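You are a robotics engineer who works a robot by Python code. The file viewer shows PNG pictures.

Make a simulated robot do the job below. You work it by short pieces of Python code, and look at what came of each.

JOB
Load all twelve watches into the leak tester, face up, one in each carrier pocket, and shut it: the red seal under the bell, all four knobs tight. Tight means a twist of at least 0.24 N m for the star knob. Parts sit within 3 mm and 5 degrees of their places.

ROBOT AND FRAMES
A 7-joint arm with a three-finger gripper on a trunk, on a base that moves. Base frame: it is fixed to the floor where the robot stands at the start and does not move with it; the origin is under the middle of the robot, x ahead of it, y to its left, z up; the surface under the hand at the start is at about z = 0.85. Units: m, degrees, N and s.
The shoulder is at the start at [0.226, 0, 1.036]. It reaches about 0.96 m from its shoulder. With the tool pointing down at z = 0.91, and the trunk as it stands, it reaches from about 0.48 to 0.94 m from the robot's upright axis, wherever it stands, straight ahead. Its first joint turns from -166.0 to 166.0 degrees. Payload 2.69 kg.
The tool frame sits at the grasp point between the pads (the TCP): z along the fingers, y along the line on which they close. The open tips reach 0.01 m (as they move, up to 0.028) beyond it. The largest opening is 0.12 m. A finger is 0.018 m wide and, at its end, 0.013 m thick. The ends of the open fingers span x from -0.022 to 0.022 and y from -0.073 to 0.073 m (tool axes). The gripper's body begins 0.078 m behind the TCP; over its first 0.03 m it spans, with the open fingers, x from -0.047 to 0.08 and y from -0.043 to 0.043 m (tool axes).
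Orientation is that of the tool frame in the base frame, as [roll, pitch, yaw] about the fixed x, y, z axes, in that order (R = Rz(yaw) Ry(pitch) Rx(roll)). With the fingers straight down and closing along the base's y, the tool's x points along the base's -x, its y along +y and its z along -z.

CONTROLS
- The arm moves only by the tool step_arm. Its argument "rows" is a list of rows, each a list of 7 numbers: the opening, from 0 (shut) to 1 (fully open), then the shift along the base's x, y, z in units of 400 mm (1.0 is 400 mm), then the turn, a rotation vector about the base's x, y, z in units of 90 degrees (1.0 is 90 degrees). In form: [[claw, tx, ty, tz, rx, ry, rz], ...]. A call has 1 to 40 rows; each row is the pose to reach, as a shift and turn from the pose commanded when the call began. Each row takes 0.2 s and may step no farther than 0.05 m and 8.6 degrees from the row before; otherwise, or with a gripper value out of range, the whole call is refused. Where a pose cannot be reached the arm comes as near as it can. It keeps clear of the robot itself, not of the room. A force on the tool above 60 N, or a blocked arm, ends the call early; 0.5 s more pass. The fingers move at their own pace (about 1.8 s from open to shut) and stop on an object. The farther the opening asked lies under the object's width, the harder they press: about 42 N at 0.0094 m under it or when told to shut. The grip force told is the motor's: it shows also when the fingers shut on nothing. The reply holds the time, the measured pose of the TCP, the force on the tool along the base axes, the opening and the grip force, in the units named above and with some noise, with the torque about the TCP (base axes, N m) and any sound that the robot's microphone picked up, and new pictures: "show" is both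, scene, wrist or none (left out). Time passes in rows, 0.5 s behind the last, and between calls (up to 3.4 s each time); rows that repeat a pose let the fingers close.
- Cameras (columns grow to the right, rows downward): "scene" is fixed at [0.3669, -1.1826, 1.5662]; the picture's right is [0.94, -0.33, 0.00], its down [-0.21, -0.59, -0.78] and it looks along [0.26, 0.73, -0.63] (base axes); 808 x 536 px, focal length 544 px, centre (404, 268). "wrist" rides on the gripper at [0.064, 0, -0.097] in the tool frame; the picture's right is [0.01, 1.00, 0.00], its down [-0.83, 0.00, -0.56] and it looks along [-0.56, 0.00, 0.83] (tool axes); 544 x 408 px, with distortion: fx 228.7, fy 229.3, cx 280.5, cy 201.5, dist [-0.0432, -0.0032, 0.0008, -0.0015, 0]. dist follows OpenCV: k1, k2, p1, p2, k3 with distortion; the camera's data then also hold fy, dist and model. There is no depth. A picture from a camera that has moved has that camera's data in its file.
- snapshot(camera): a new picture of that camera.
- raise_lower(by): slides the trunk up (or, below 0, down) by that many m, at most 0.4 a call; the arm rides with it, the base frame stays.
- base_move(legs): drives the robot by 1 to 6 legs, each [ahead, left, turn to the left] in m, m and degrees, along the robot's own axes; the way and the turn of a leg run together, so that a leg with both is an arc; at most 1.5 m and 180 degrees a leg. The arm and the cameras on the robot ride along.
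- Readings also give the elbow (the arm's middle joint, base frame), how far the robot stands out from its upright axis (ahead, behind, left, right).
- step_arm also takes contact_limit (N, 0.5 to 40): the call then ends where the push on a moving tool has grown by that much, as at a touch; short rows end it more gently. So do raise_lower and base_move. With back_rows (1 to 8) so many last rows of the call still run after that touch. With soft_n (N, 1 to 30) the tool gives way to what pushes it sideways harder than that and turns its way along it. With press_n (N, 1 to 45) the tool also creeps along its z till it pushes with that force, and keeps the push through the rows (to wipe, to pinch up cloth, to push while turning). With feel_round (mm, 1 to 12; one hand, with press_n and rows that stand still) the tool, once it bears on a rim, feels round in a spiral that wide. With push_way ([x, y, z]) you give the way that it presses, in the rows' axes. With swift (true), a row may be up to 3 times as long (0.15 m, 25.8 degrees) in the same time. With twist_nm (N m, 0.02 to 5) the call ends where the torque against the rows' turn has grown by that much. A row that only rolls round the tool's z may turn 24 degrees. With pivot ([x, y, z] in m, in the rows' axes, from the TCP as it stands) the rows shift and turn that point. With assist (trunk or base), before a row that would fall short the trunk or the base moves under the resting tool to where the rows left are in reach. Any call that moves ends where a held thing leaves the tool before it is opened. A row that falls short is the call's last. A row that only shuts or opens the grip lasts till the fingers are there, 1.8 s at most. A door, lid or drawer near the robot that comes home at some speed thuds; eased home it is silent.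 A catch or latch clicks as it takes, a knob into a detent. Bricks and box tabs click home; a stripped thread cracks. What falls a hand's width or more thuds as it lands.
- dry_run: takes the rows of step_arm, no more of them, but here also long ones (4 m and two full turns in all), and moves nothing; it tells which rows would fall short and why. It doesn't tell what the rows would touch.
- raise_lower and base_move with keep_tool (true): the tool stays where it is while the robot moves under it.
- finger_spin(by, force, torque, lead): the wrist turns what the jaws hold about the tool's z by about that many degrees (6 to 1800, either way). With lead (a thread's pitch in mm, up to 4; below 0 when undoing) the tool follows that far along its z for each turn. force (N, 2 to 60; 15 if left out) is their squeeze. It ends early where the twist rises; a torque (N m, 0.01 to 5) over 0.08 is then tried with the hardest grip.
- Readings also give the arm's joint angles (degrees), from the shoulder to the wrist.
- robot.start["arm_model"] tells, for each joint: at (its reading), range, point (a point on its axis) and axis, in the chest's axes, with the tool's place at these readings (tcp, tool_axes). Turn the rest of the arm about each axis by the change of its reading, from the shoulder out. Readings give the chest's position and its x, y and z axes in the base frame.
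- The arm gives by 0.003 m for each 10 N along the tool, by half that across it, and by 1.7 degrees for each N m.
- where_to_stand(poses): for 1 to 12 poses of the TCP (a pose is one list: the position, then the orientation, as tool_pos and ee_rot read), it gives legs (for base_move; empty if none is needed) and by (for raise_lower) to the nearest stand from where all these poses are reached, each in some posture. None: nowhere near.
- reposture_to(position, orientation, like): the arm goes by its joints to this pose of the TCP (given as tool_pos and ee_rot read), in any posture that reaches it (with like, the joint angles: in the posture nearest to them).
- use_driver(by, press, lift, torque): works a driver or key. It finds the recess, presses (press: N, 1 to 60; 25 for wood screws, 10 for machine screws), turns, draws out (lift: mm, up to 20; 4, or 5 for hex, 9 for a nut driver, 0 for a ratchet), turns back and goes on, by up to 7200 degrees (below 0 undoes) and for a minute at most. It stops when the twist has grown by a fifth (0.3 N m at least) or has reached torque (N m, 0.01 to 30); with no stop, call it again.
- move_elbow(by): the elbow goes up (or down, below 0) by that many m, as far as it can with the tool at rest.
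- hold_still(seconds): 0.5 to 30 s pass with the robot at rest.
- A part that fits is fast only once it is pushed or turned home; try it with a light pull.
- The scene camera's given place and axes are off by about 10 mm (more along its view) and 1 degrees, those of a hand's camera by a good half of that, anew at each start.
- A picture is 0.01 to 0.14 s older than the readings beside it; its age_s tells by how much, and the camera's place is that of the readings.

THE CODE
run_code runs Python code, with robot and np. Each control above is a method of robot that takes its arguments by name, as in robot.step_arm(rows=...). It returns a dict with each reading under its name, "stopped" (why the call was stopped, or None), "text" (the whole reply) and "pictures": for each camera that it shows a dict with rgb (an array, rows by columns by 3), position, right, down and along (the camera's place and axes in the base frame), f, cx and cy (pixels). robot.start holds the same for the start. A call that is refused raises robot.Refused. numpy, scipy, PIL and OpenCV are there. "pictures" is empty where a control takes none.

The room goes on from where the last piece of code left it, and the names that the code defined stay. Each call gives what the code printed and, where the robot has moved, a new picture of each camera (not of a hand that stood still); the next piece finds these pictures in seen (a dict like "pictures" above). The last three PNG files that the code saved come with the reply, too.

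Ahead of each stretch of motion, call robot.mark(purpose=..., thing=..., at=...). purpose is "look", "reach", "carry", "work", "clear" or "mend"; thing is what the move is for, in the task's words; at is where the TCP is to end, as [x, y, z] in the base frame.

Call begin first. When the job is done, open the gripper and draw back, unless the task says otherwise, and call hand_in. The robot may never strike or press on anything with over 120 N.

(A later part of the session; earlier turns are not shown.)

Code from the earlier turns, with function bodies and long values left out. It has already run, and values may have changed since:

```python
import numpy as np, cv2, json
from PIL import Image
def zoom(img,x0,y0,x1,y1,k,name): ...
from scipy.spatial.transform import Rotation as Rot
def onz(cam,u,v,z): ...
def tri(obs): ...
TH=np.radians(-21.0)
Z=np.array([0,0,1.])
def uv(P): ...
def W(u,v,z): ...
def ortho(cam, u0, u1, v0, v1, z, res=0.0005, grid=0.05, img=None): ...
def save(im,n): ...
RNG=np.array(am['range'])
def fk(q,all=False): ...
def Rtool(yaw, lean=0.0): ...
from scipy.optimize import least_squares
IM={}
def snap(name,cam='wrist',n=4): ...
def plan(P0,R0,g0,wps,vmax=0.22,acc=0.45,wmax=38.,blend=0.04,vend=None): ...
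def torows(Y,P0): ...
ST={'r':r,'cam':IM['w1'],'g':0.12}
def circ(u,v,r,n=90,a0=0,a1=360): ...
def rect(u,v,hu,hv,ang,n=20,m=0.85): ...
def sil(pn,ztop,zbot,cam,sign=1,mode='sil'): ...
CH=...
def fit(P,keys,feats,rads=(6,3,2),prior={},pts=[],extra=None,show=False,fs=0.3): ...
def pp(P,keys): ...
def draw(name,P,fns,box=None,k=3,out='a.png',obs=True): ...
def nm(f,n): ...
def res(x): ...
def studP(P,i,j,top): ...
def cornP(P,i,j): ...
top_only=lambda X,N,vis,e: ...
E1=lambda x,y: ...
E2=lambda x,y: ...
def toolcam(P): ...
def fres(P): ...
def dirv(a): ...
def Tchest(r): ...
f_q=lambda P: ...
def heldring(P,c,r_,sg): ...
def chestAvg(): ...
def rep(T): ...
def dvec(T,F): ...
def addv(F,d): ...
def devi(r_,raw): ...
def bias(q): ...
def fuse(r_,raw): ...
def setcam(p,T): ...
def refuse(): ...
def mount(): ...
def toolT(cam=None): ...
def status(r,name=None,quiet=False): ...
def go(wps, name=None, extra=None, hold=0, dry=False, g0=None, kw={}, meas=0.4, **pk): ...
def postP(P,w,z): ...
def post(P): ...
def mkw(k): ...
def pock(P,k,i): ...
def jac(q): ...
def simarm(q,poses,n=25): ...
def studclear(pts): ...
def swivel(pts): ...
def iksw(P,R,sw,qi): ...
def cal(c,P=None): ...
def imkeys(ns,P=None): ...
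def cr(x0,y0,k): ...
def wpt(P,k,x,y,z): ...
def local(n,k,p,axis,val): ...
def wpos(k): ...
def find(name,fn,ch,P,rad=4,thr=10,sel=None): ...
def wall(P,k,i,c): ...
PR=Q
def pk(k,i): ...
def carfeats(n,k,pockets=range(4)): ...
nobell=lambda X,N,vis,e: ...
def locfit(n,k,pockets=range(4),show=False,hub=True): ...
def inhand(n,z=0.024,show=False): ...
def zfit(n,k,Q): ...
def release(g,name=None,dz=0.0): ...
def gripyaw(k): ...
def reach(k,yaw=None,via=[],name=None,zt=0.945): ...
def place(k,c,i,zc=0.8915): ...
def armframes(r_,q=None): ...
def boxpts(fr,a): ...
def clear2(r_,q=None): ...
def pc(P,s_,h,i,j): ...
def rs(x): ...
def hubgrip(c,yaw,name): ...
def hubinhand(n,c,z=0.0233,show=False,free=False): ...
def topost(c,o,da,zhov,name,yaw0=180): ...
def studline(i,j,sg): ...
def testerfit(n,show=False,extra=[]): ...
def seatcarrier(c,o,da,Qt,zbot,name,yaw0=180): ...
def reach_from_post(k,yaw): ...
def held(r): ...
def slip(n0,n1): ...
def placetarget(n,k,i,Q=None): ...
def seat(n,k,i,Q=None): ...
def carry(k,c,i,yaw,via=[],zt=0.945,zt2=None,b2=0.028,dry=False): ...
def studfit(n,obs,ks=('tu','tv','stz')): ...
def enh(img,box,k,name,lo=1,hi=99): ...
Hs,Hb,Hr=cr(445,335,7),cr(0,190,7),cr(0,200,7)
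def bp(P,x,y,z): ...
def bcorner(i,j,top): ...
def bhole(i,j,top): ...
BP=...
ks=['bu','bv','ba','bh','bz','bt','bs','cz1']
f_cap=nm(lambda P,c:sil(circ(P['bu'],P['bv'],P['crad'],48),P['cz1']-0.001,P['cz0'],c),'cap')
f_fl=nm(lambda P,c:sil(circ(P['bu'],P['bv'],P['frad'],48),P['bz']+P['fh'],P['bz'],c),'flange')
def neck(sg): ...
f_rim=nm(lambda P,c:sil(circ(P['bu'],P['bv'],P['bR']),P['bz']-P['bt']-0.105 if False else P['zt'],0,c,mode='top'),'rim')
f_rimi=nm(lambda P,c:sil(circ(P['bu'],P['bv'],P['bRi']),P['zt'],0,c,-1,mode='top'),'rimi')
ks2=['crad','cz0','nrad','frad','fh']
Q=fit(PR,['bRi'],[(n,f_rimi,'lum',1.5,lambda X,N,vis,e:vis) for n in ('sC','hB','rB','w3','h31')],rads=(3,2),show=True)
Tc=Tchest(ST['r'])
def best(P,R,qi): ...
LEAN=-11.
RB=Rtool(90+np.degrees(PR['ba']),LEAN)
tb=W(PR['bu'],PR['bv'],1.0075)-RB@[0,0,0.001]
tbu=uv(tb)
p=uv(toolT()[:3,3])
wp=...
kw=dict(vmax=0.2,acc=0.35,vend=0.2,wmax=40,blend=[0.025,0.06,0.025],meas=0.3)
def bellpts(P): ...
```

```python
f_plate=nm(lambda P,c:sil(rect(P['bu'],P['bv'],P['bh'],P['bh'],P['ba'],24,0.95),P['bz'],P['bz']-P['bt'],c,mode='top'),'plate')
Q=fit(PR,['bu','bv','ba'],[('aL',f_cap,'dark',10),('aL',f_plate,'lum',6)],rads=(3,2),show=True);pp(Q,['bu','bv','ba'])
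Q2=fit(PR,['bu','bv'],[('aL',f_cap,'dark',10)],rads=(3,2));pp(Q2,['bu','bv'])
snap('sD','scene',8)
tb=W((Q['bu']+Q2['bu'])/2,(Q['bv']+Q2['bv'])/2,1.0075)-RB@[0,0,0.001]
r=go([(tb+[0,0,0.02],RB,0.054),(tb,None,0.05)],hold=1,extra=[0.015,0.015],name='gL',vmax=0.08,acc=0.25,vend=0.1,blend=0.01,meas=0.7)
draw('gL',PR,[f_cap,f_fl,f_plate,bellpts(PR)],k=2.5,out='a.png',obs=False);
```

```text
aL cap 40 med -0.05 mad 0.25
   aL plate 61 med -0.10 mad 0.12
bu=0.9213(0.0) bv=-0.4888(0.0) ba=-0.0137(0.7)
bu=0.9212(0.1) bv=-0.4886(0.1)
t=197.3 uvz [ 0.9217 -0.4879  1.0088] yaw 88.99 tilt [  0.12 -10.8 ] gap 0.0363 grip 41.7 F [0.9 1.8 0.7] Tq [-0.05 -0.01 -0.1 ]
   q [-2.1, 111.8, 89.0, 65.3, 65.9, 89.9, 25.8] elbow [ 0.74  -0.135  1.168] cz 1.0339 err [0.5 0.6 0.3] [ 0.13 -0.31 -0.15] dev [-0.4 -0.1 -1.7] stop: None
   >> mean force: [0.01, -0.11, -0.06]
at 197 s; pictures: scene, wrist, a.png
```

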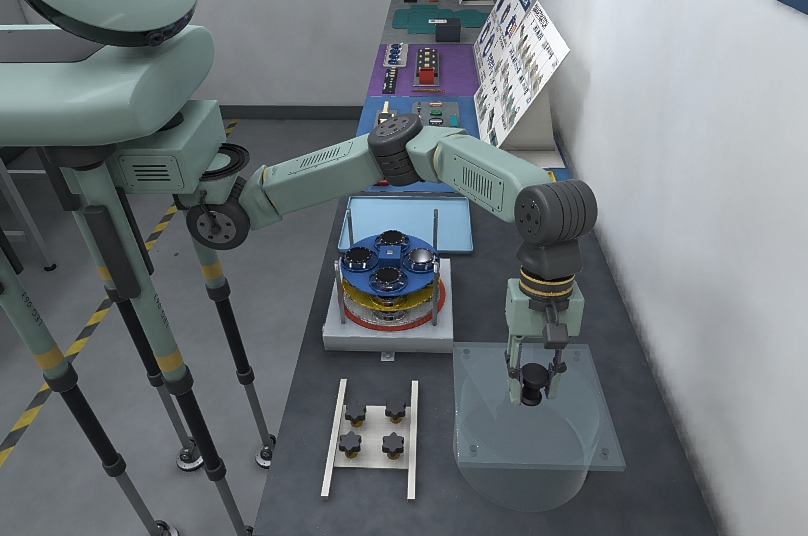

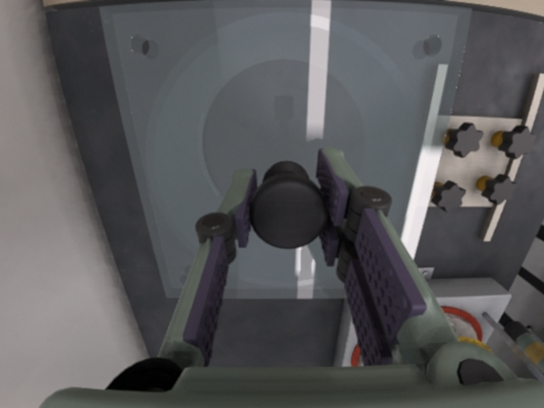

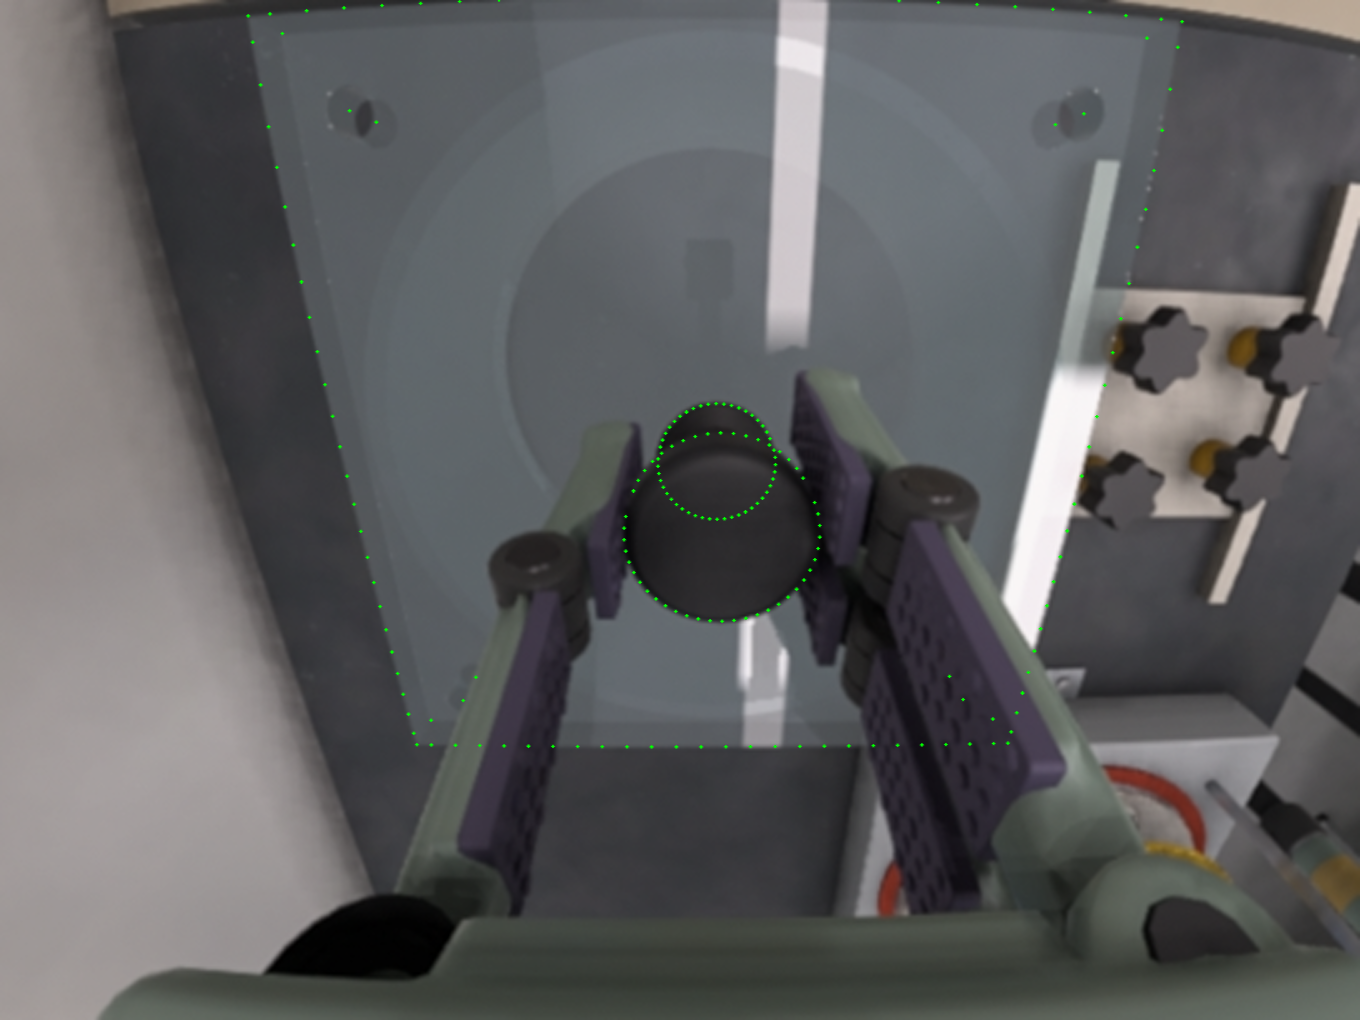

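```python
PR.update(Lx=0.,Ly=0.,Lz=0.,La=0.,Lb=0.,Lc=0.,bH=0.1178,hr=0.0049)
def bellT(P): # frame at plate top centre; small pose terms about it, in bench axes
    T=np.eye(4);T[:3,:3]=Rot.from_rotvec(W(P['La'],P['Lb'],0)).as_matrix()@Rot.from_euler('z',TH+P['ba']).as_matrix();T[:3,3]=W(P['bu'],P['bv'],P['bz']);return T
def bcurve(pn,z,sign=1,zbot=None,name=''):
    def fn(P,c):
        p,N=pn(P);N=N*sign;T=bellT(P);cl=T[:3,:3].T@(c['position']-T[:3,3]);vis=((cl[:2]-p)*N).sum(1)>0
        zz=np.full(len(p),z(P)) if zbot is None else np.where(vis,zbot(P),z(P))
        return np.c_[p,zz]@T[:3,:3].T+T[:3,3],np.c_[N,0*zz]@T[:3,:3].T,vis
    fn.nm=name;return fn
g_plate=bcurve(lambda P:rect(0,0,P['bh'],P['bh'],0,24,0.95),lambda P:0,zbot=lambda P:-P['bt'],name='plate')
g_rimi=bcurve(lambda P:circ(0,0,P['bRi']),lambda P:-P['bH'],-1,name='rimi')
g_rim=bcurve(lambda P:circ(0,0,P['bR']),lambda P:-P['bH'],name='rim')
g_cap=bcurve(lambda P:circ(0,0,P['crad'],48),lambda P:0.0474,zbot=lambda P:0.0402,name='cap')
g_fl=bcurve(lambda P:circ(0,0,P['frad'],48),lambda P:0.004,zbot=lambda P:0,name='fl')
g_hole={(i,j,t):bcurve((lambda i,j:lambda P:circ(i*P['bs'],j*P['bs'],P['hr'],20))(i,j),(lambda t:lambda P:0 if t else -P['bt'])(t),-1,name='hole%d%d%d'%(i,j,t)) for i in (-1,1) for j in (-1,1) for t in (0,1)}
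CH['cy']=lambda I:(I[...,1]+I[...,2])/2-I[...,0]
def bellfeats(n): return [(n,g_plate,'cy',1.5),(n,g_rimi,'cy',0.6),(n,g_cap,'dark',8),(n,g_fl,'dark',8)]+[(n,g_hole[(i,-1,1)],'cy',0.6) for i in (-1,1)]
BK=['bu','bv','bz','ba','La','Lb']
Q0=fit(PR,['bu','bv','bz','ba','bRi','hr','bh'],bellfeats('gL'),rads=(3,2),show=True,prior={'bz':(PR['bz'],0.0005)});pp(Q0,['bu','bv','bz','ba','bRi','hr','bh'])
PR.update({k:Q0[k] for k in ['bRi','hr','bh']})
Q0=fit(Q0,BK,bellfeats('gL'),rads=(2,));pp(Q0,BK)
BH0=np.linalg.inv(toolT())@bellT(Q0)
def bellpose(n,BH,feats=None,show=False,prior={}):
    T=IM[n]['T']@BH;P={a:b for a,b in PR.items() if not a.startswith(n+'_')};x=uv(T[:3,3]);zv=uv(T[:3,2]);xv=uv(T[:3,0])
    P.update(bu=x[0],bv=x[1],bz=x[2],ba=np.arctan2(xv[1],xv[0]),La=-zv[1],Lb=zv[0])
    Q=fit(P,BK,feats or bellfeats(n),rads=(3,2),show=show,prior={k:(P[k],s_) for k,s_ in prior.items()})
    print('bell: pos',np.round([Q['bu'],Q['bv'],Q['bz']],4),'yaw %.2f'%np.degrees(Q['ba']),'La,Lb',np.round(np.degrees([Q['La'],Q['Lb']]),2),'| change in hand mm',np.round([1000*(Q[k]-P[k]) for k in BK[:3]],1),'deg',np.round([np.degrees(Q[k]-P[k]) for k in BK[3:]],2))
    return Q,np.linalg.inv(IM[n]['T'])@bellT(Q)
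robot.mark(purpose='carry',thing='bell',at=list(W(PR['tu'],PR['tv'],1.049)))
p=uv(toolT()[:3,3])
r=go([(W(p[0],p[1],p[2]+0.028),None,None)],hold=2,name='lL',vmax=0.05,acc=0.1)
Q,BH=bellpose('lL',BH0,show=True)
draw('lL',Q,[g_plate,g_rimi,g_cap,g_hole[(1,-1,1)],g_hole[(-1,-1,1)]],box=(90,0,490,310),k=3.4,out='a.png');
```

```text
gL plate 21 med -0.21 mad 0.37
   gL rimi 37 med 0.02 mad 0.35
   gL cap 22 med -0.16 mad 0.30
   gL fl 22 med -0.47 mad 0.47
   gL hole-1-11 12 med -0.03 mad 0.33
   gL hole1-11 14 med -0.07 mad 0.62
bu=0.9216(0.0) bv=-0.4881(0.1) bz=0.9678(0.1) ba=-0.0127(0.6) bRi=0.0931(0.1) hr=0.0055(0.1) bh=0.1012(0.1)
bu=0.9216(0.1) bv=-0.4880(0.0) bz=0.9677(0.1) ba=-0.0126(0.6) La=-0.0017(0.9) Lb=-0.0001(0.6)
t=199.8 uvz [ 0.9218 -0.4879  1.0371] yaw 89.04 tilt [  0.03 -10.75] gap 0.0363 grip 41.6 F [  0.    1.3 -11.1] Tq [ 0.03 -0.02 -0.01]
   q [-0.8, 113.7, 88.0, 61.9, 64.9, 92.8, 26.8] elbow [ 0.736 -0.147  1.179] cz 1.0338 err [ 0.1 -0.   0.3] [ 0.13 -0.09 -0.05] dev [-0.   0.8 -1.3] stop: None
   >> mean force: [0.2, -0.07, -10.72]
   lL plate 19 med -0.15 mad 0.20
   lL rimi 53 med 0.04 mad 0.49
   lL cap 21 med -0.12 mad 0.19
   lL fl 22 med -0.55 mad 0.55
   lL hole-1-11 14 med 0.26 mad 0.50
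   lL hole1-11 13 med -0.46 mad 0.69
bell: pos [ 0.9216 -0.4879  0.9957] yaw -0.68 La,Lb [-0.16  0.04] | change in hand mm [-0.   0.1 -0.2] deg [ 0.01 -0.11 -0.05]
at 200 s; pictures: scene, wrist, a.png
```

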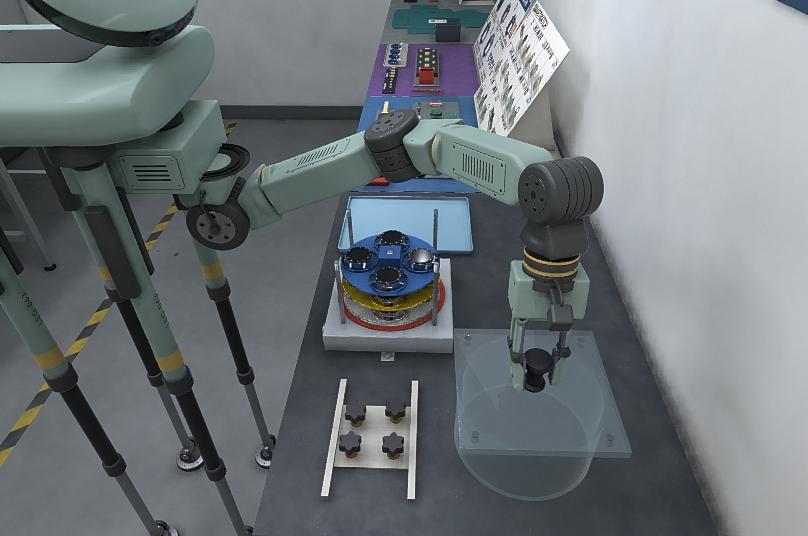

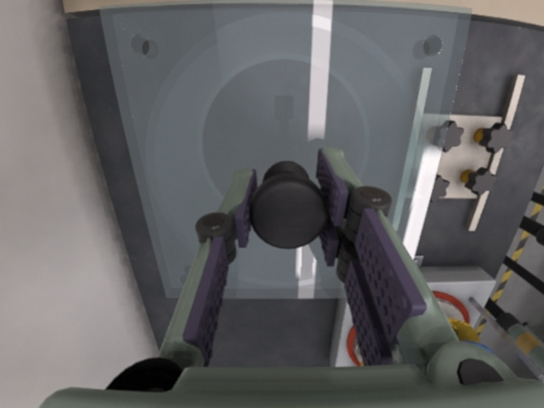

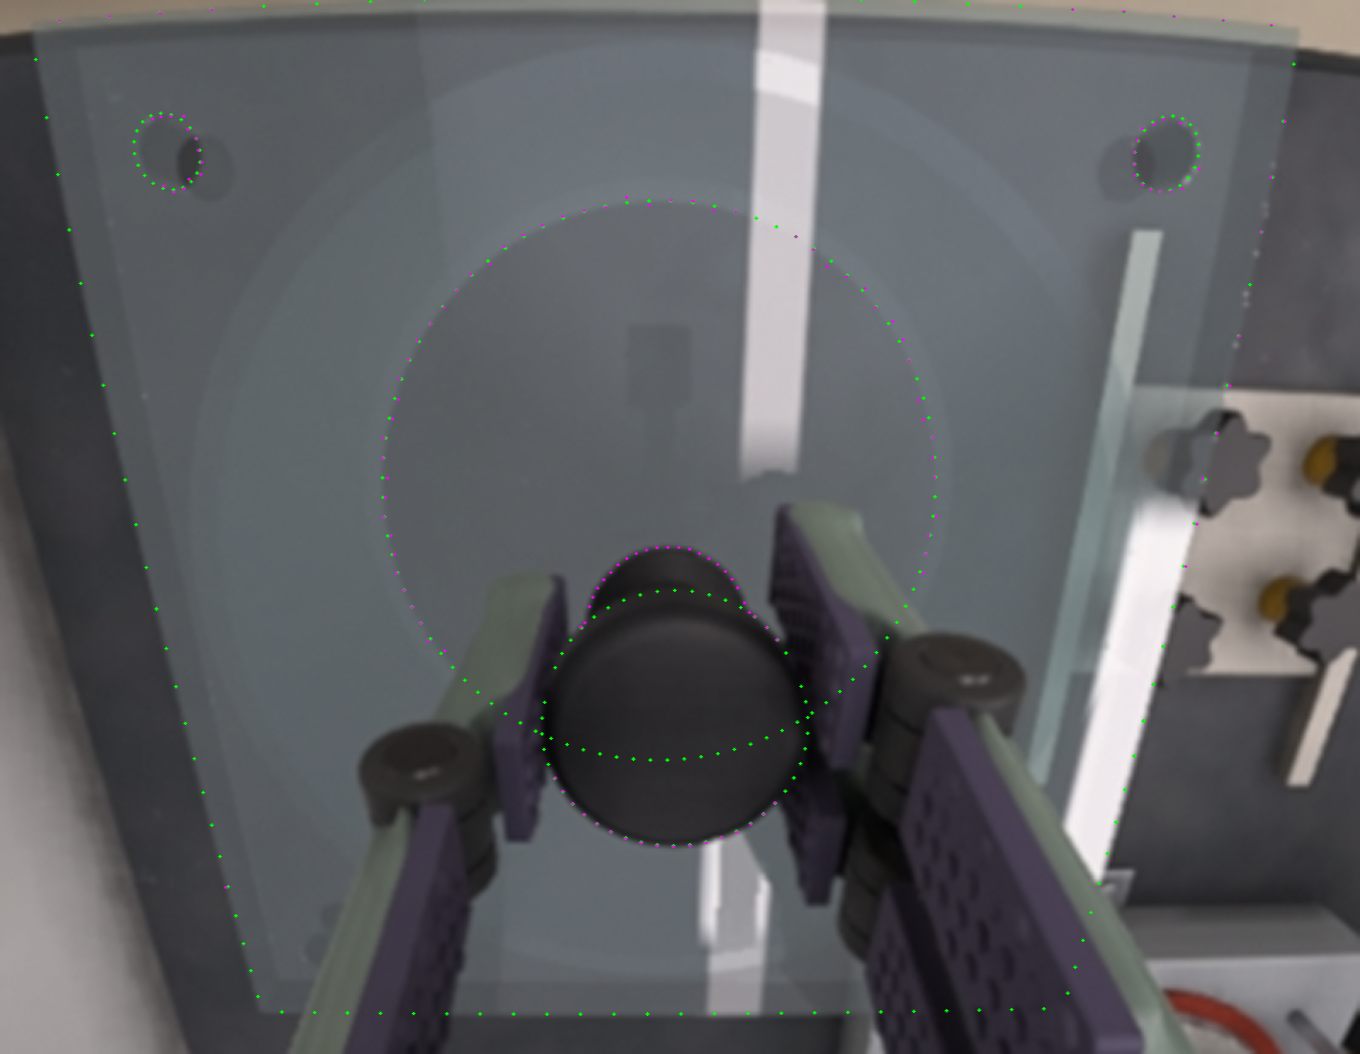

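```python
def toolfor(u,v,zplate,ang,BH):
    T=np.eye(4);T[:3,:3]=Rot.from_euler('z',TH+ang).as_matrix();T[:3,3]=W(u,v,zplate);return T@np.linalg.inv(BH)
BHm=BH0.copy()
zc=PR['stz']+0.013+PR['bH']
T1=toolfor(0.905,-0.465,1.09,PR['ba'],BHm);T2=toolfor(0.85,-0.385,zc,PR['ta'],BHm);T3=toolfor(PR['tu'],PR['tv'],zc,PR['ta'],BHm)
print(uv(T2[:3,3]),uv(T3[:3,3]))
go([(T1[:3,3],None,None),(T2[:3,3],T2[:3,:3],None),(T3[:3,3],T3[:3,:3],None)],dry=True,vmax=0.13,acc=0.15,blend=[0.04,0.01])
r=go([(T1[:3,3],None,None),(T2[:3,3],T2[:3,:3],None)],name='uL',vmax=0.12,acc=0.15,blend=0.04)
Q,BH=bellpose('uL',BH0);print('rim z',Q['bz']-PR['bH'],'studs',PR['stz'])
```

```text
[ 0.8502 -0.3849  1.1981] [ 0.7171 -0.1817  1.1981]
22 every row is in reach
t=202.7 uvz [ 0.8503 -0.384   1.1983] yaw 88.99 tilt [  0.06 -10.81] gap 0.0363 grip 41.7 F [ -0.1  -0.5 -10.3] Tq [ 0.03 -0.02 -0.02]
   q [-14.7, 122.3, 67.4, 68.4, 59.8, 109.8, 22.1] elbow [ 0.703 -0.071  1.236] cz 1.0342 err [0.2 0.9 0.2] [-0.1   0.06  0.42] dev [-0.1  1.3 -1.6] stop: None
bell: pos [ 0.8502 -0.3842  1.1572] yaw -0.79 La,Lb [ 0.02 -0.02] | change in hand mm [ 0. -0.  0.] deg [-0.06  0.12 -0.08]
rim z 1.039440970825112 studs 1.0262
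at 203 s; pictures: scene, wrist
```

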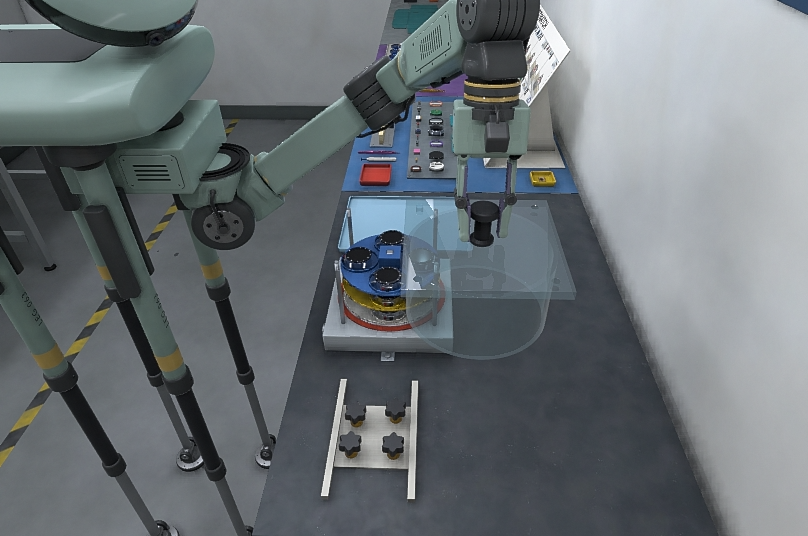

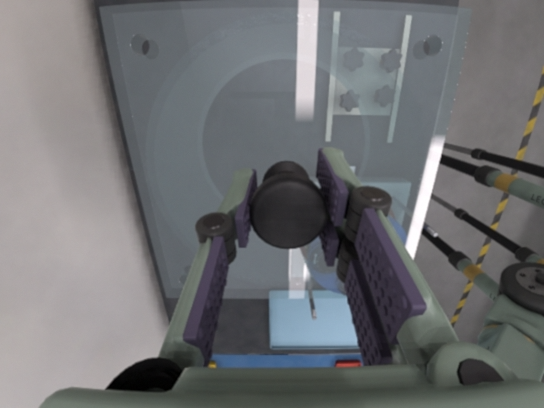

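```python
import inspect
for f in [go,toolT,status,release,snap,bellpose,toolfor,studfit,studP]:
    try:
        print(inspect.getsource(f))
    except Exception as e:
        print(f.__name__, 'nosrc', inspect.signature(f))
print(ST.keys()); print(T3); print(BH0)
print({k:round(float(v),5) for k,v in PR.items()})
print(list(IM.keys()))
```

```text
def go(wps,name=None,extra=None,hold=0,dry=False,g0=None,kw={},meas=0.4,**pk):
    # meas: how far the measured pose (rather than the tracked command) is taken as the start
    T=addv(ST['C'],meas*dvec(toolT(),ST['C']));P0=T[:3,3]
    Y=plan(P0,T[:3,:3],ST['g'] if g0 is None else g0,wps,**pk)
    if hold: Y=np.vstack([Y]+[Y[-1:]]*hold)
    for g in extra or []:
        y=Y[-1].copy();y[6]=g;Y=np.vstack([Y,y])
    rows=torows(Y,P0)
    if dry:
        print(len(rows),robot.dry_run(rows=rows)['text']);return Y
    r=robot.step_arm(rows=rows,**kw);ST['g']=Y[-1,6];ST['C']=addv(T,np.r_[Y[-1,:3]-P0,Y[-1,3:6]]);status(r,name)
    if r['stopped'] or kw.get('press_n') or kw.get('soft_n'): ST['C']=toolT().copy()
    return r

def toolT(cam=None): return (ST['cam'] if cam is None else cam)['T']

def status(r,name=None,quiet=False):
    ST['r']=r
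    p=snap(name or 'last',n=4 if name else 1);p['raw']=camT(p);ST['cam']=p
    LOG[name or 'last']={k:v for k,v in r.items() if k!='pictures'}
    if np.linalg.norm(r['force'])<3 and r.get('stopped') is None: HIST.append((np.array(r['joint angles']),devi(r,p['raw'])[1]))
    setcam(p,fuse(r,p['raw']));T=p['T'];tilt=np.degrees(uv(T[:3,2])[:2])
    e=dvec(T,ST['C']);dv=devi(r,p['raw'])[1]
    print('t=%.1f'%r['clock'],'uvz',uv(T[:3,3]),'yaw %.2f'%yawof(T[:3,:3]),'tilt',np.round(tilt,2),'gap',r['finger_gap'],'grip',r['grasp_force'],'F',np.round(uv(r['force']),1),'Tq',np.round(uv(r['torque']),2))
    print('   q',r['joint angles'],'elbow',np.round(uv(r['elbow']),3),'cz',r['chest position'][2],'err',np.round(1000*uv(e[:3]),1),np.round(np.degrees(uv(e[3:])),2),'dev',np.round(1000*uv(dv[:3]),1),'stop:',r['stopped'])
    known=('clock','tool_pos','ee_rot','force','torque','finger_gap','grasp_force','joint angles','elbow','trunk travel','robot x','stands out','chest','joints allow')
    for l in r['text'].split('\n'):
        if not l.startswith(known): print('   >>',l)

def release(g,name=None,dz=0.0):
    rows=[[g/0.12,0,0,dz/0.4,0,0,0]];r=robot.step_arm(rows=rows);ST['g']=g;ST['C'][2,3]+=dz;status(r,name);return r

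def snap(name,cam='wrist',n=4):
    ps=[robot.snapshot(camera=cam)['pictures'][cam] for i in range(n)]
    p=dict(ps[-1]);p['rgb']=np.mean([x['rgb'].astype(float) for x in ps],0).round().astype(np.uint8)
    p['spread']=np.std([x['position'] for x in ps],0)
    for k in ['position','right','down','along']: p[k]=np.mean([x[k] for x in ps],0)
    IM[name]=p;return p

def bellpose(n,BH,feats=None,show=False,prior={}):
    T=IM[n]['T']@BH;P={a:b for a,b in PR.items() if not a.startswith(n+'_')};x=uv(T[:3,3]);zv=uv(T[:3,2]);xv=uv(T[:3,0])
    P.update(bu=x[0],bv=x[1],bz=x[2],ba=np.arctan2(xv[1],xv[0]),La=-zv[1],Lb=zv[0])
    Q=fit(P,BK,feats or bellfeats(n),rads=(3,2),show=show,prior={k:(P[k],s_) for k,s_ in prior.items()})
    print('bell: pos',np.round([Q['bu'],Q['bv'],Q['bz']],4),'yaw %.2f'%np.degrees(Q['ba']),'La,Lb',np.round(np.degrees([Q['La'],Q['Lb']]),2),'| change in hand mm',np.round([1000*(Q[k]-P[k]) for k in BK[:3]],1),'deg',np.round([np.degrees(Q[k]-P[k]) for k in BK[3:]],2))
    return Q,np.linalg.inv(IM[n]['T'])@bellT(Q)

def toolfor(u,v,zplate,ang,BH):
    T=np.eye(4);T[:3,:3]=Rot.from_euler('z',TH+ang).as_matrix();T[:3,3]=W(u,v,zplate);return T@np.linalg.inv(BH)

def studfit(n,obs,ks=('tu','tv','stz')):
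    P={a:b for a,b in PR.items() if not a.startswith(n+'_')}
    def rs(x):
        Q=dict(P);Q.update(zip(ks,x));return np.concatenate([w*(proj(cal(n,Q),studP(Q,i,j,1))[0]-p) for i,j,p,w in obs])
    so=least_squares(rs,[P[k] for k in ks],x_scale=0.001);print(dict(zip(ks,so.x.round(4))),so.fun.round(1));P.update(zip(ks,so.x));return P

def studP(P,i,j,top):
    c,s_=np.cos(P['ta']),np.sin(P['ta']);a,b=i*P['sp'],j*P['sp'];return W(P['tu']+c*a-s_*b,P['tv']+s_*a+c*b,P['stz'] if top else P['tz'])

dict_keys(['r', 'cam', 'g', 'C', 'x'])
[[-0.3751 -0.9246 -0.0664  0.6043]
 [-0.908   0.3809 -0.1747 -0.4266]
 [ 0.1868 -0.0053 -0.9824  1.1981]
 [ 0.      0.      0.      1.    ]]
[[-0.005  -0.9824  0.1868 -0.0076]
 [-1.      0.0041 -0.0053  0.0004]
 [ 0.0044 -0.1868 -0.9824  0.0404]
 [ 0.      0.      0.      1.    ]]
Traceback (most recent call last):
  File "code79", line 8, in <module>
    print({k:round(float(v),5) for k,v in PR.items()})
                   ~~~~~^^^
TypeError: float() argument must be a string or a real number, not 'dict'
at 203 s; pictures: none, as the robot has not moved
```

```python
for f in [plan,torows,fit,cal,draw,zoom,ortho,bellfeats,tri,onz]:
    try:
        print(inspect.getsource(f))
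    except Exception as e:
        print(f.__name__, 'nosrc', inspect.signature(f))
print({k:round(float(v),5) for k,v in PR.items() if not isinstance(v,dict)})
print(list(IM.keys()))
snap('sE','scene',4);snap('bl0','wrist',4)
save(IM['sE']['rgb'],'a.png') if False else None
from PIL import Image
Image.fromarray(IM['sE']['rgb']).resize((1616,1072),Image.LANCZOS).save('a.png')
Image.fromarray(IM['bl0']['rgb']).resize((1088,816),Image.LANCZOS).save('b.png')
```

```text
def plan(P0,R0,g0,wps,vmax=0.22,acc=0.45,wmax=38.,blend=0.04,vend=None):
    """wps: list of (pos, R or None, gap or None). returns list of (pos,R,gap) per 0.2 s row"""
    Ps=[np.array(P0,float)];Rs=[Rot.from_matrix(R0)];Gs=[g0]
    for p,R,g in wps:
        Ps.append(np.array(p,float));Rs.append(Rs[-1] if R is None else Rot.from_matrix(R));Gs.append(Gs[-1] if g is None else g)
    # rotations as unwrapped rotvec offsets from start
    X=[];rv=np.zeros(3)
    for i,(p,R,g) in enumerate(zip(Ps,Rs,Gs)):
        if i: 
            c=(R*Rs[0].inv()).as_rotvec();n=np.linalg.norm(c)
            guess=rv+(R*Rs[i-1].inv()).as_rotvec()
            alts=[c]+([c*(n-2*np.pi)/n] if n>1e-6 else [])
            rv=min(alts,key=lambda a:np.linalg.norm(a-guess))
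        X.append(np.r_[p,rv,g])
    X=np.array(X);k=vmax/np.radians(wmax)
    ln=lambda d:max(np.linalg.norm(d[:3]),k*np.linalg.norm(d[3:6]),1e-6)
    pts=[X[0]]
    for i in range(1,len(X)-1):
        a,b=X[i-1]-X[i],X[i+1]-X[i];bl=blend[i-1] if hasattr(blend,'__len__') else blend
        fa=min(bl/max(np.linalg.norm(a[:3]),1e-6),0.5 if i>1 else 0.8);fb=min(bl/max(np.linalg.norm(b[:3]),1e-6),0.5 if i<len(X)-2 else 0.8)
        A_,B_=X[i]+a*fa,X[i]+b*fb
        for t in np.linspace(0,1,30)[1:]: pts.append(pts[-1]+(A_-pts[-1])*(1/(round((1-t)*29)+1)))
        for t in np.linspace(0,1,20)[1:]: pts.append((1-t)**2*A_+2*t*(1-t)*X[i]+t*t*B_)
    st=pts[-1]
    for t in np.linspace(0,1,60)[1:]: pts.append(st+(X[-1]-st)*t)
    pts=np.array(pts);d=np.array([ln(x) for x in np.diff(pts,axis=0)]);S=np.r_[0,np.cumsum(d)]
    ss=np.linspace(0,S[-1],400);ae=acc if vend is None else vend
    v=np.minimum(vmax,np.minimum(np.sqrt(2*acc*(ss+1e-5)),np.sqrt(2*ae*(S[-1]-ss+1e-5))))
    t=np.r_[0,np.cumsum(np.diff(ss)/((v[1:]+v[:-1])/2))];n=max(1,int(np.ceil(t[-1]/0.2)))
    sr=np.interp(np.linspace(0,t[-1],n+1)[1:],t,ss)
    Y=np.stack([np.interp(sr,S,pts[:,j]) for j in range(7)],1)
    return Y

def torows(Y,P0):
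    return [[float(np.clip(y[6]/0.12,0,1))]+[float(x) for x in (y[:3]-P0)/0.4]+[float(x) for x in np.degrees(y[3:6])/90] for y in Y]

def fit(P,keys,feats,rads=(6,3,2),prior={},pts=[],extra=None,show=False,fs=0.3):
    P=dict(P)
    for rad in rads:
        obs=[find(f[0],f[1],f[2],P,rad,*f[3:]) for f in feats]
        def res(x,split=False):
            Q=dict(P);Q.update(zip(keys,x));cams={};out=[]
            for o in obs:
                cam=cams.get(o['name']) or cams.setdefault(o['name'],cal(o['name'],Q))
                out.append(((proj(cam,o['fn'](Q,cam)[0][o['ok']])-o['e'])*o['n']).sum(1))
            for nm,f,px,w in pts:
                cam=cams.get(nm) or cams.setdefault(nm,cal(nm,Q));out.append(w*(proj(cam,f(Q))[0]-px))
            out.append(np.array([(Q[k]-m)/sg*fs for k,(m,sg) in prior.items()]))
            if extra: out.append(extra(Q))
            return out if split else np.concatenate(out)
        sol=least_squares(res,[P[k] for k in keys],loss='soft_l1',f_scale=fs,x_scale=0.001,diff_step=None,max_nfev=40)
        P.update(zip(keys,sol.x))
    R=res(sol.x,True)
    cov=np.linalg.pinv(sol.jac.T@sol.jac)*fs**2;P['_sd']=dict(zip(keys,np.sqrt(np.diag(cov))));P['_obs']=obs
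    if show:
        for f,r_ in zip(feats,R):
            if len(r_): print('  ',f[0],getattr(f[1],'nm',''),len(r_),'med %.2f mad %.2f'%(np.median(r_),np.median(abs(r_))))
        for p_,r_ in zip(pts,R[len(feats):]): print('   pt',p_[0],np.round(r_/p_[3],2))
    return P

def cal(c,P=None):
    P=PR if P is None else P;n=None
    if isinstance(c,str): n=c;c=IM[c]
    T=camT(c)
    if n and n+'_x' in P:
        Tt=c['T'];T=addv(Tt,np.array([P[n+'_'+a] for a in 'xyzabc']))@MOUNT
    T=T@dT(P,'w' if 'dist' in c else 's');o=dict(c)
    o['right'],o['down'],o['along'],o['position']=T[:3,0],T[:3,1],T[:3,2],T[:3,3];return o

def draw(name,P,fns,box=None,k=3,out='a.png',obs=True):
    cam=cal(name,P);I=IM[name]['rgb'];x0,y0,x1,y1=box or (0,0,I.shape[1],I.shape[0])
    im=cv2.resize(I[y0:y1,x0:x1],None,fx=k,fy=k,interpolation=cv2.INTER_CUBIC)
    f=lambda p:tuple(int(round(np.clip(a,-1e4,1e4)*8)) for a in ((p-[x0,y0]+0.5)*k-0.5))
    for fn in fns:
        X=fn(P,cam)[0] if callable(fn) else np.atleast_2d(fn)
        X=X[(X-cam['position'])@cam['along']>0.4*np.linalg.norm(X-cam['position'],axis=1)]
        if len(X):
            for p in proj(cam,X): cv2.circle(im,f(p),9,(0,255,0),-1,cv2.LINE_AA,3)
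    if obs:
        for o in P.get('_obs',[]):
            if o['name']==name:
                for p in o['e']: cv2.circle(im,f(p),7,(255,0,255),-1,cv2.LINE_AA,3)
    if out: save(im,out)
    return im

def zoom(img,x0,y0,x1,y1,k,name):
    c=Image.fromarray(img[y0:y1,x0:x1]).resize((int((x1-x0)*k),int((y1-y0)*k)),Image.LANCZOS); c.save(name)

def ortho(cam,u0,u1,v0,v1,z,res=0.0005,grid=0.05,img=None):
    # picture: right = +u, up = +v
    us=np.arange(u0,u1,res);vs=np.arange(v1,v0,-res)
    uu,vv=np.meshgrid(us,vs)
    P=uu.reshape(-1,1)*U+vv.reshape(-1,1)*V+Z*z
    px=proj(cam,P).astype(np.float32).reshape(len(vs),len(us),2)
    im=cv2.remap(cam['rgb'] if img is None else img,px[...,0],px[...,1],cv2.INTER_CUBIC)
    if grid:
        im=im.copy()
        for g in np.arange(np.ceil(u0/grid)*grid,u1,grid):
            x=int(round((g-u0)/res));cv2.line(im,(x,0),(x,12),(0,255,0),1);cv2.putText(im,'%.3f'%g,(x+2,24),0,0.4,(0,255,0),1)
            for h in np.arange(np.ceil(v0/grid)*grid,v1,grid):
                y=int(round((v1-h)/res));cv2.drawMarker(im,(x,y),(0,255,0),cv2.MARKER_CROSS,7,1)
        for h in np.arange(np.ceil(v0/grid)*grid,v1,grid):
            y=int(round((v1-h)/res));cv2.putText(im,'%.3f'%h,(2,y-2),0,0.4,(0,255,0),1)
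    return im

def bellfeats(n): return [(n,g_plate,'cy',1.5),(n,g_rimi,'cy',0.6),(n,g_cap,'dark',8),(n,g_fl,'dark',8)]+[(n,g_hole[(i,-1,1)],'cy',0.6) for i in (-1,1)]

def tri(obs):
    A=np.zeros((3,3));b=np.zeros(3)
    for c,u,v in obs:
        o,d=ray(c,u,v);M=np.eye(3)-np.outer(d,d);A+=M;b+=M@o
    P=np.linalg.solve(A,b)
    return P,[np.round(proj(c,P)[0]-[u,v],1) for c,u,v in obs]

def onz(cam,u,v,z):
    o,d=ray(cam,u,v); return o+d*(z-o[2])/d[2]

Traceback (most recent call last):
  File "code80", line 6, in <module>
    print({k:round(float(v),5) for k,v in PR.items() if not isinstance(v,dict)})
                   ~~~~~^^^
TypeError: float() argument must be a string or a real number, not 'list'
at 203 s; pictures: none, as the robot has not moved
```

```python
print({k:round(float(v),5) for k,v in PR.items() if not k.startswith('_')})
print(list(IM.keys()))
snap('sE','scene',4);snap('bl0','wrist',4)
from PIL import Image
Image.fromarray(IM['sE']['rgb']).resize((1616,1072),Image.LANCZOS).save('a.png')
Image.fromarray(IM['bl0']['rgb']).resize((1088,816),Image.LANCZOS).save('b.png')
```

```text
{'wx': -0.00404, 'wy': -0.00412, 'wz': 0.00066, 'wa': 0.00384, 'wb': 0.00381, 'wc': 0.0035, 'sx': 0.00164, 'sy': -0.00625, 'sz': 0.00354, 'sa': 0.0084, 'sb': -0.00438, 'sc': 0.01186, 'zt': 0.84984, 'ru': 0.70145, 'rv': -0.47169, 'rz': 0.86014, 'rt': 0.0007, 'ro': 0.1029, 'ri': 0.09223, 'tu': 0.71691, 'tv': -0.1818, 'ta': -0.02018, 'th': 0.11434, 'tz': 0.88679, 'dr': 0.0912, 'dh': 0.00588, 'Wu': 0.98592, 'Wv': -0.27412, 'Bu': 1.02579, 'Bv': -0.0654, 'Yu': 1.00755, 'Yv': 0.14222, 'cr': 0.09094, 'ct': 0.00201, 'sp': 0.08184, 'stz': 1.0262, 'wtz': 0.86532, 'rlz': 0.85658, 'tab1_u': 0.71414, 'tab1_v': -0.30919, 'tabz': 0.85253, 'tab2_u': 0.71963, 'tab2_v': -0.05481, 'r1_u':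 0.6434, 'r1_v': -0.3667, 'r2_u': 0.63963, 'r2_v': -0.57422, 'r3_u': 0.7634, 'r3_v': -0.36861, 'r4_u': 0.75972, 'r4_v': -0.57634, 'bh_u': 1.02477, 'bh_v': -0.06547, 'hubz': 0.87363, 'yh_u': 1.00614, 'yh_v': 0.14195, 'w31_u': 0.77468, 'w31_v': 0.03858, 'w32_u': 0.77696, 'w32_v': 0.11001, 'w33_u': 0.7785, 'w33_v': 0.18283, 'w41_u': 0.84611, 'w41_v': 0.03711, 'w42_u': 0.84768, 'w42_v': 0.10869, 'w43_u': 0.849, 'w43_v': 0.18069, 'w11_u': 0.63468, 'w11_v': 0.04001, 'w13_u': 0.63744, 'w13_v': 0.1837, 'z1': 0.01, 'z2': 0.02812, 'hw': 0.00858, 'fo': 0.01279, 'pl': 0.04567, 'z1b': 0.00104, 'z2b': 0.00214, 'z1t': 0.00012, 'z2t': 0.00029, 'z3': 0.02833, 'z3b': 0.00214, 'z3t': 0.00015, 'hu': 0.71645, 'hv': -0.18146, 'hz': 0.89876, 'ha': 0.0, 'hb': 0.0, 'p1': 0.01373, 'p2': 0.00987, 'p3': 0.00593, 'h1': 0.03826, 'h2': 0.07226, 'h3': 0.09916, 'u11': 0.6343, 'v11': 0.04102, 'a11': 0.0, 'u12': 0.63591, 'v12': 0.11274, 'a12': 0.0, 'u13': 0.6371, 'v13': 0.18461, 'a13': 0.05236, 'u21': 0.70537, 'v21': 0.03941, 'a21': -0.034, 'u22': 0.70127, 'v22': 0.09707, 'a22': -1.44862, 'u23': 0.70719, 'v23': 0.16914, 'a23': 1.18682, 'u31': 0.77616, 'v31': 0.038, 'a31': 0.11004, 'u32': 0.77752, 'v32': 0.10981, 'a32': -0.1302, 'u33': 0.77861, 'v33': 0.18164, 'a33': 0.05236, 'u41': 0.84692, 'v41': 0.03657, 'a41': 0.07888, 'u42': 0.84823, 'v42': 0.10855, 'a42': 0.11184, 'u43': 0.84941, 'v43': 0.1803, 'a43': -0.13096, 'wr': 0.02308, 'wz1': 0.86666, 'wbt': 0.002, 'Wa': -0.0514, 'Ba': -0.00931, 'Ya': -0.12199, 'pr': 0.05612, 'pR': 0.03392, 'ph': 0.00686, 'hh': 0.02387, 'hbw': 0.01901, 'w0_x': 0.0, 'w0_y': 4e-05, 'w0_z': -1e-05, 'w0_a': 0.00024, 'w0_b': -0.00025, 'w0_c': -0.0002, 'w1_x': -1e-05, 'w1_y': -2e-05, 'w1_z': 9e-05, 'w1_a': -0.00022, 'w1_b': -0.00022, 'w1_c': -0.0008, 'w2_x': 0.00033, 'w2_y': -0.00016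, 'w2_z': -2e-05, 'w2_a': -8e-05, 'w2_b': 0.00053, 'w2_c': 0.00019, 'w3_x': -0.00031, 'w3_y': 7e-05, 'w3_z': -0.0005, 'w3_a': 0.00106, 'w3_b': -0.00057, 'w3_c': -0.00013, 'w5_x': -0.0, 'w5_y': 0.00011, 'w5_z': 3e-05, 'w5_a': 0.00033, 'w5_b': 0.00016, 'w5_c': -3e-05, 'w6_x': -5e-05, 'w6_y': 0.00011, 'w6_z': -0.00082, 'w6_a': -0.00027, 'w6_b': 0.00026, 'w6_c': 0.00086, 'a41_x': -3e-05, 'a41_y': -0.00056, 'a41_z': -1e-05, 'a41_a': 0.00028, 'a41_b': -0.00017, 'a41_c': 0.00024, 'lx': 0.01176, 'ly': 0.02812, 'lz': 0.85841, 'pw': 0.0008, 'pf': 0.0025, 'Wh': 0.01431, 'Yh': 0.0104, 'Bh': 0.0065, 'h41_x': -0.00073, 'h41_y': -0.00109, 'h41_z': 0.00057, 'h41_a': 8e-05, 'h41_b': 0.00035, 'h41_c': 0.00156, 'g41_x': -0.00024, 'g41_y': -0.00013, 'g41_z': 0.0001, 'g41_a': 1e-05, 'g41_b': -4e-05, 'g41_c': 0.00033, 'pRi': 0.0328, 'sr': 0.003, 'bu': 0.9214, 'bv': -0.48801, 'ba': -0.01412, 'bh': 0.10124, 'bz': 0.96763, 'bt': 0.01152, 'bs': 0.08183, 'bR': 0.10078, 'bRi': 0.09308, 'cz1': 1.01599, 'cz0': 1.00776, 'crad': 0.01875, 'nrad': 0.0105, 'frad': 0.01536, 'fh': 0.0041, 'Lx': 0.0, 'Ly': 0.0, 'Lz': 0.0, 'La': 0.0, 'Lb': 0.0, 'Lc': 0.0, 'bH': 0.1178, 'hr': 0.00554}
['w0', 'w1', 'w2', 's0', 'w3', 'w4', 'w5', 's5', 'w6', 's6', 'w7', 's7', 'w8', 's8', 'a41', 'g41', 'h41', 'p41', 'p41b', 'r41', 'last', 'g42', 'h42', 'p42', 'r42', 'g31', 'sx', 'h31', 'p31', 'r31', 'g32', 'h32', 'p32', 'r32', 'gW', 'lW', 'hW', 'sW', 'pW', 'rW', 'g33', 'h33', 'p33', 'r33', 'g13', 'h13', 'p13', 'r13', 'g23', 'h23', 'p23', 'r23', 'g43', 'h43', 'p43', 'r43', 'gY', 'hY', 'pY', 'sY', 'rY', 'g12', 'h12', 'p12', 'r12', 'g22', 'h22', 'p22', 'r22', 'g21', 'h21', 'p21', 'r21', 'g11', 'h11', 'p11', 'r11', 'gB', 'hB', 'sB', 'pB', 'sB2', 'rB', 'sC', 'aL', 'sD', 'gL', 'lL', 'uL']
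at 203 s; pictures: a.png, b.png
```

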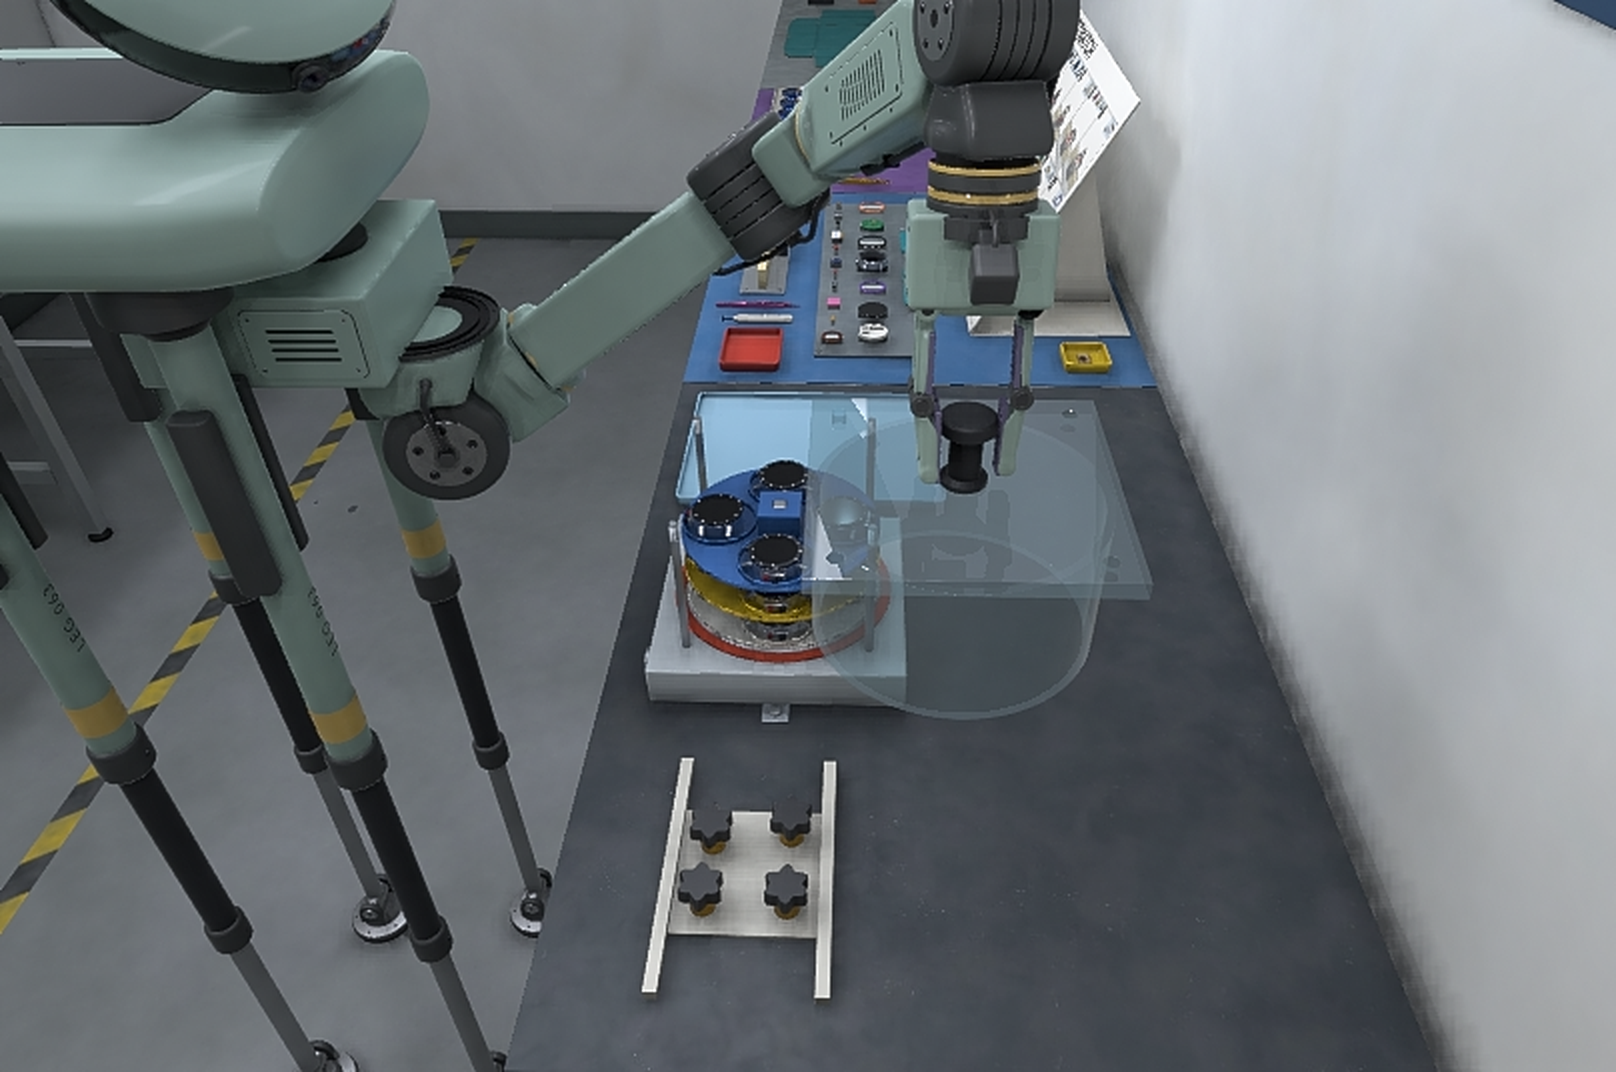

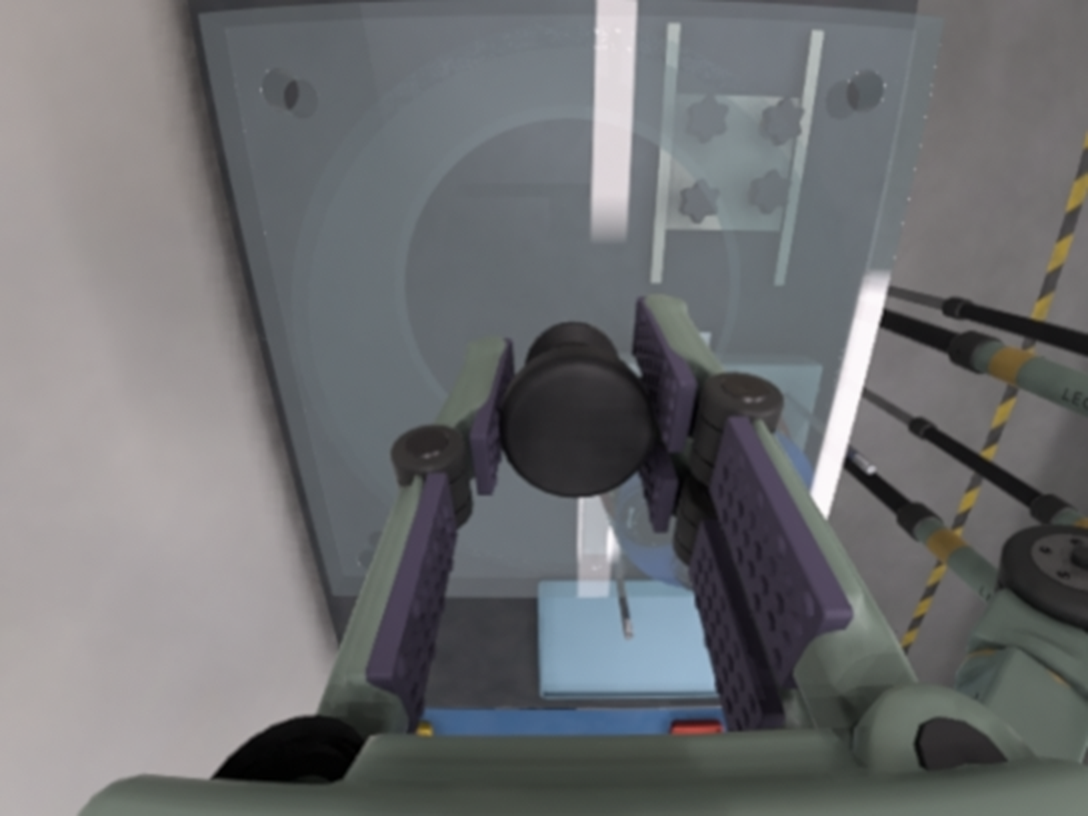

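```python
Tb=toolfor(PR['tu'],PR['tv'],1.0394+0.1178,PR['ta'],BH0)
print(uv(Tb[:3,3]),uv(T3[:3,3]))
Tend=toolfor(PR['tu'],PR['tv'],0.890+0.1178,PR['ta'],BH0)
robot.mark(purpose='carry',thing='bell',at=[float(x) for x in Tend[:3,3]])
r=go([(T3[:3,3],T3[:3,:3],None)],name='bl1',vmax=0.12,acc=0.15,kw=dict(contact_limit=None) if False else {})
Q,BH1=bellpose('bl1',BH0,show=True)
snap('sF','scene',4)
Image.fromarray(IM['bl1']['rgb']).resize((1088,816),Image.LANCZOS).save('b.png')
zoom(IM['sF']['rgb'],290,130,490,380,5,'a.png')
```

```text
[ 0.7171 -0.1817  1.1983] [ 0.7171 -0.1817  1.1981]
t=205.9 uvz [ 0.7165 -0.1811  1.1988] yaw 88.70 tilt [ -0.33 -10.89] gap 0.0363 grip 41.4 F [ -0.6  -0.6 -10.4] Tq [ 0.01 -0.04 -0.04]
   q [-52.7, 113.3, 41.3, 102.8, 44.8, 115.3, 15.0] elbow [0.616 0.123 1.199] cz 1.0342 err [-0.6  0.6  0.7] [-0.19  0.39  0.07] dev [ 0.2  0.8 -0.1] stop: None
   bl1 plate 33 med -0.03 mad 0.18
   bl1 rimi 48 med -0.19 mad 0.56
   bl1 cap 21 med 0.06 mad 0.17
   bl1 fl 22 med -0.46 mad 0.46
   bl1 hole-1-11 13 med -0.11 mad 0.34
   bl1 hole1-11 13 med -0.09 mad 0.37
bell: pos [ 0.7161 -0.1814  1.158 ] yaw -1.11 La,Lb [0.01 0.36] | change in hand mm [ 0.  -0.   0.3] deg [-0.02  0.2  -0.03]
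at 206 s; pictures: scene, wrist, b.png, a.png
```

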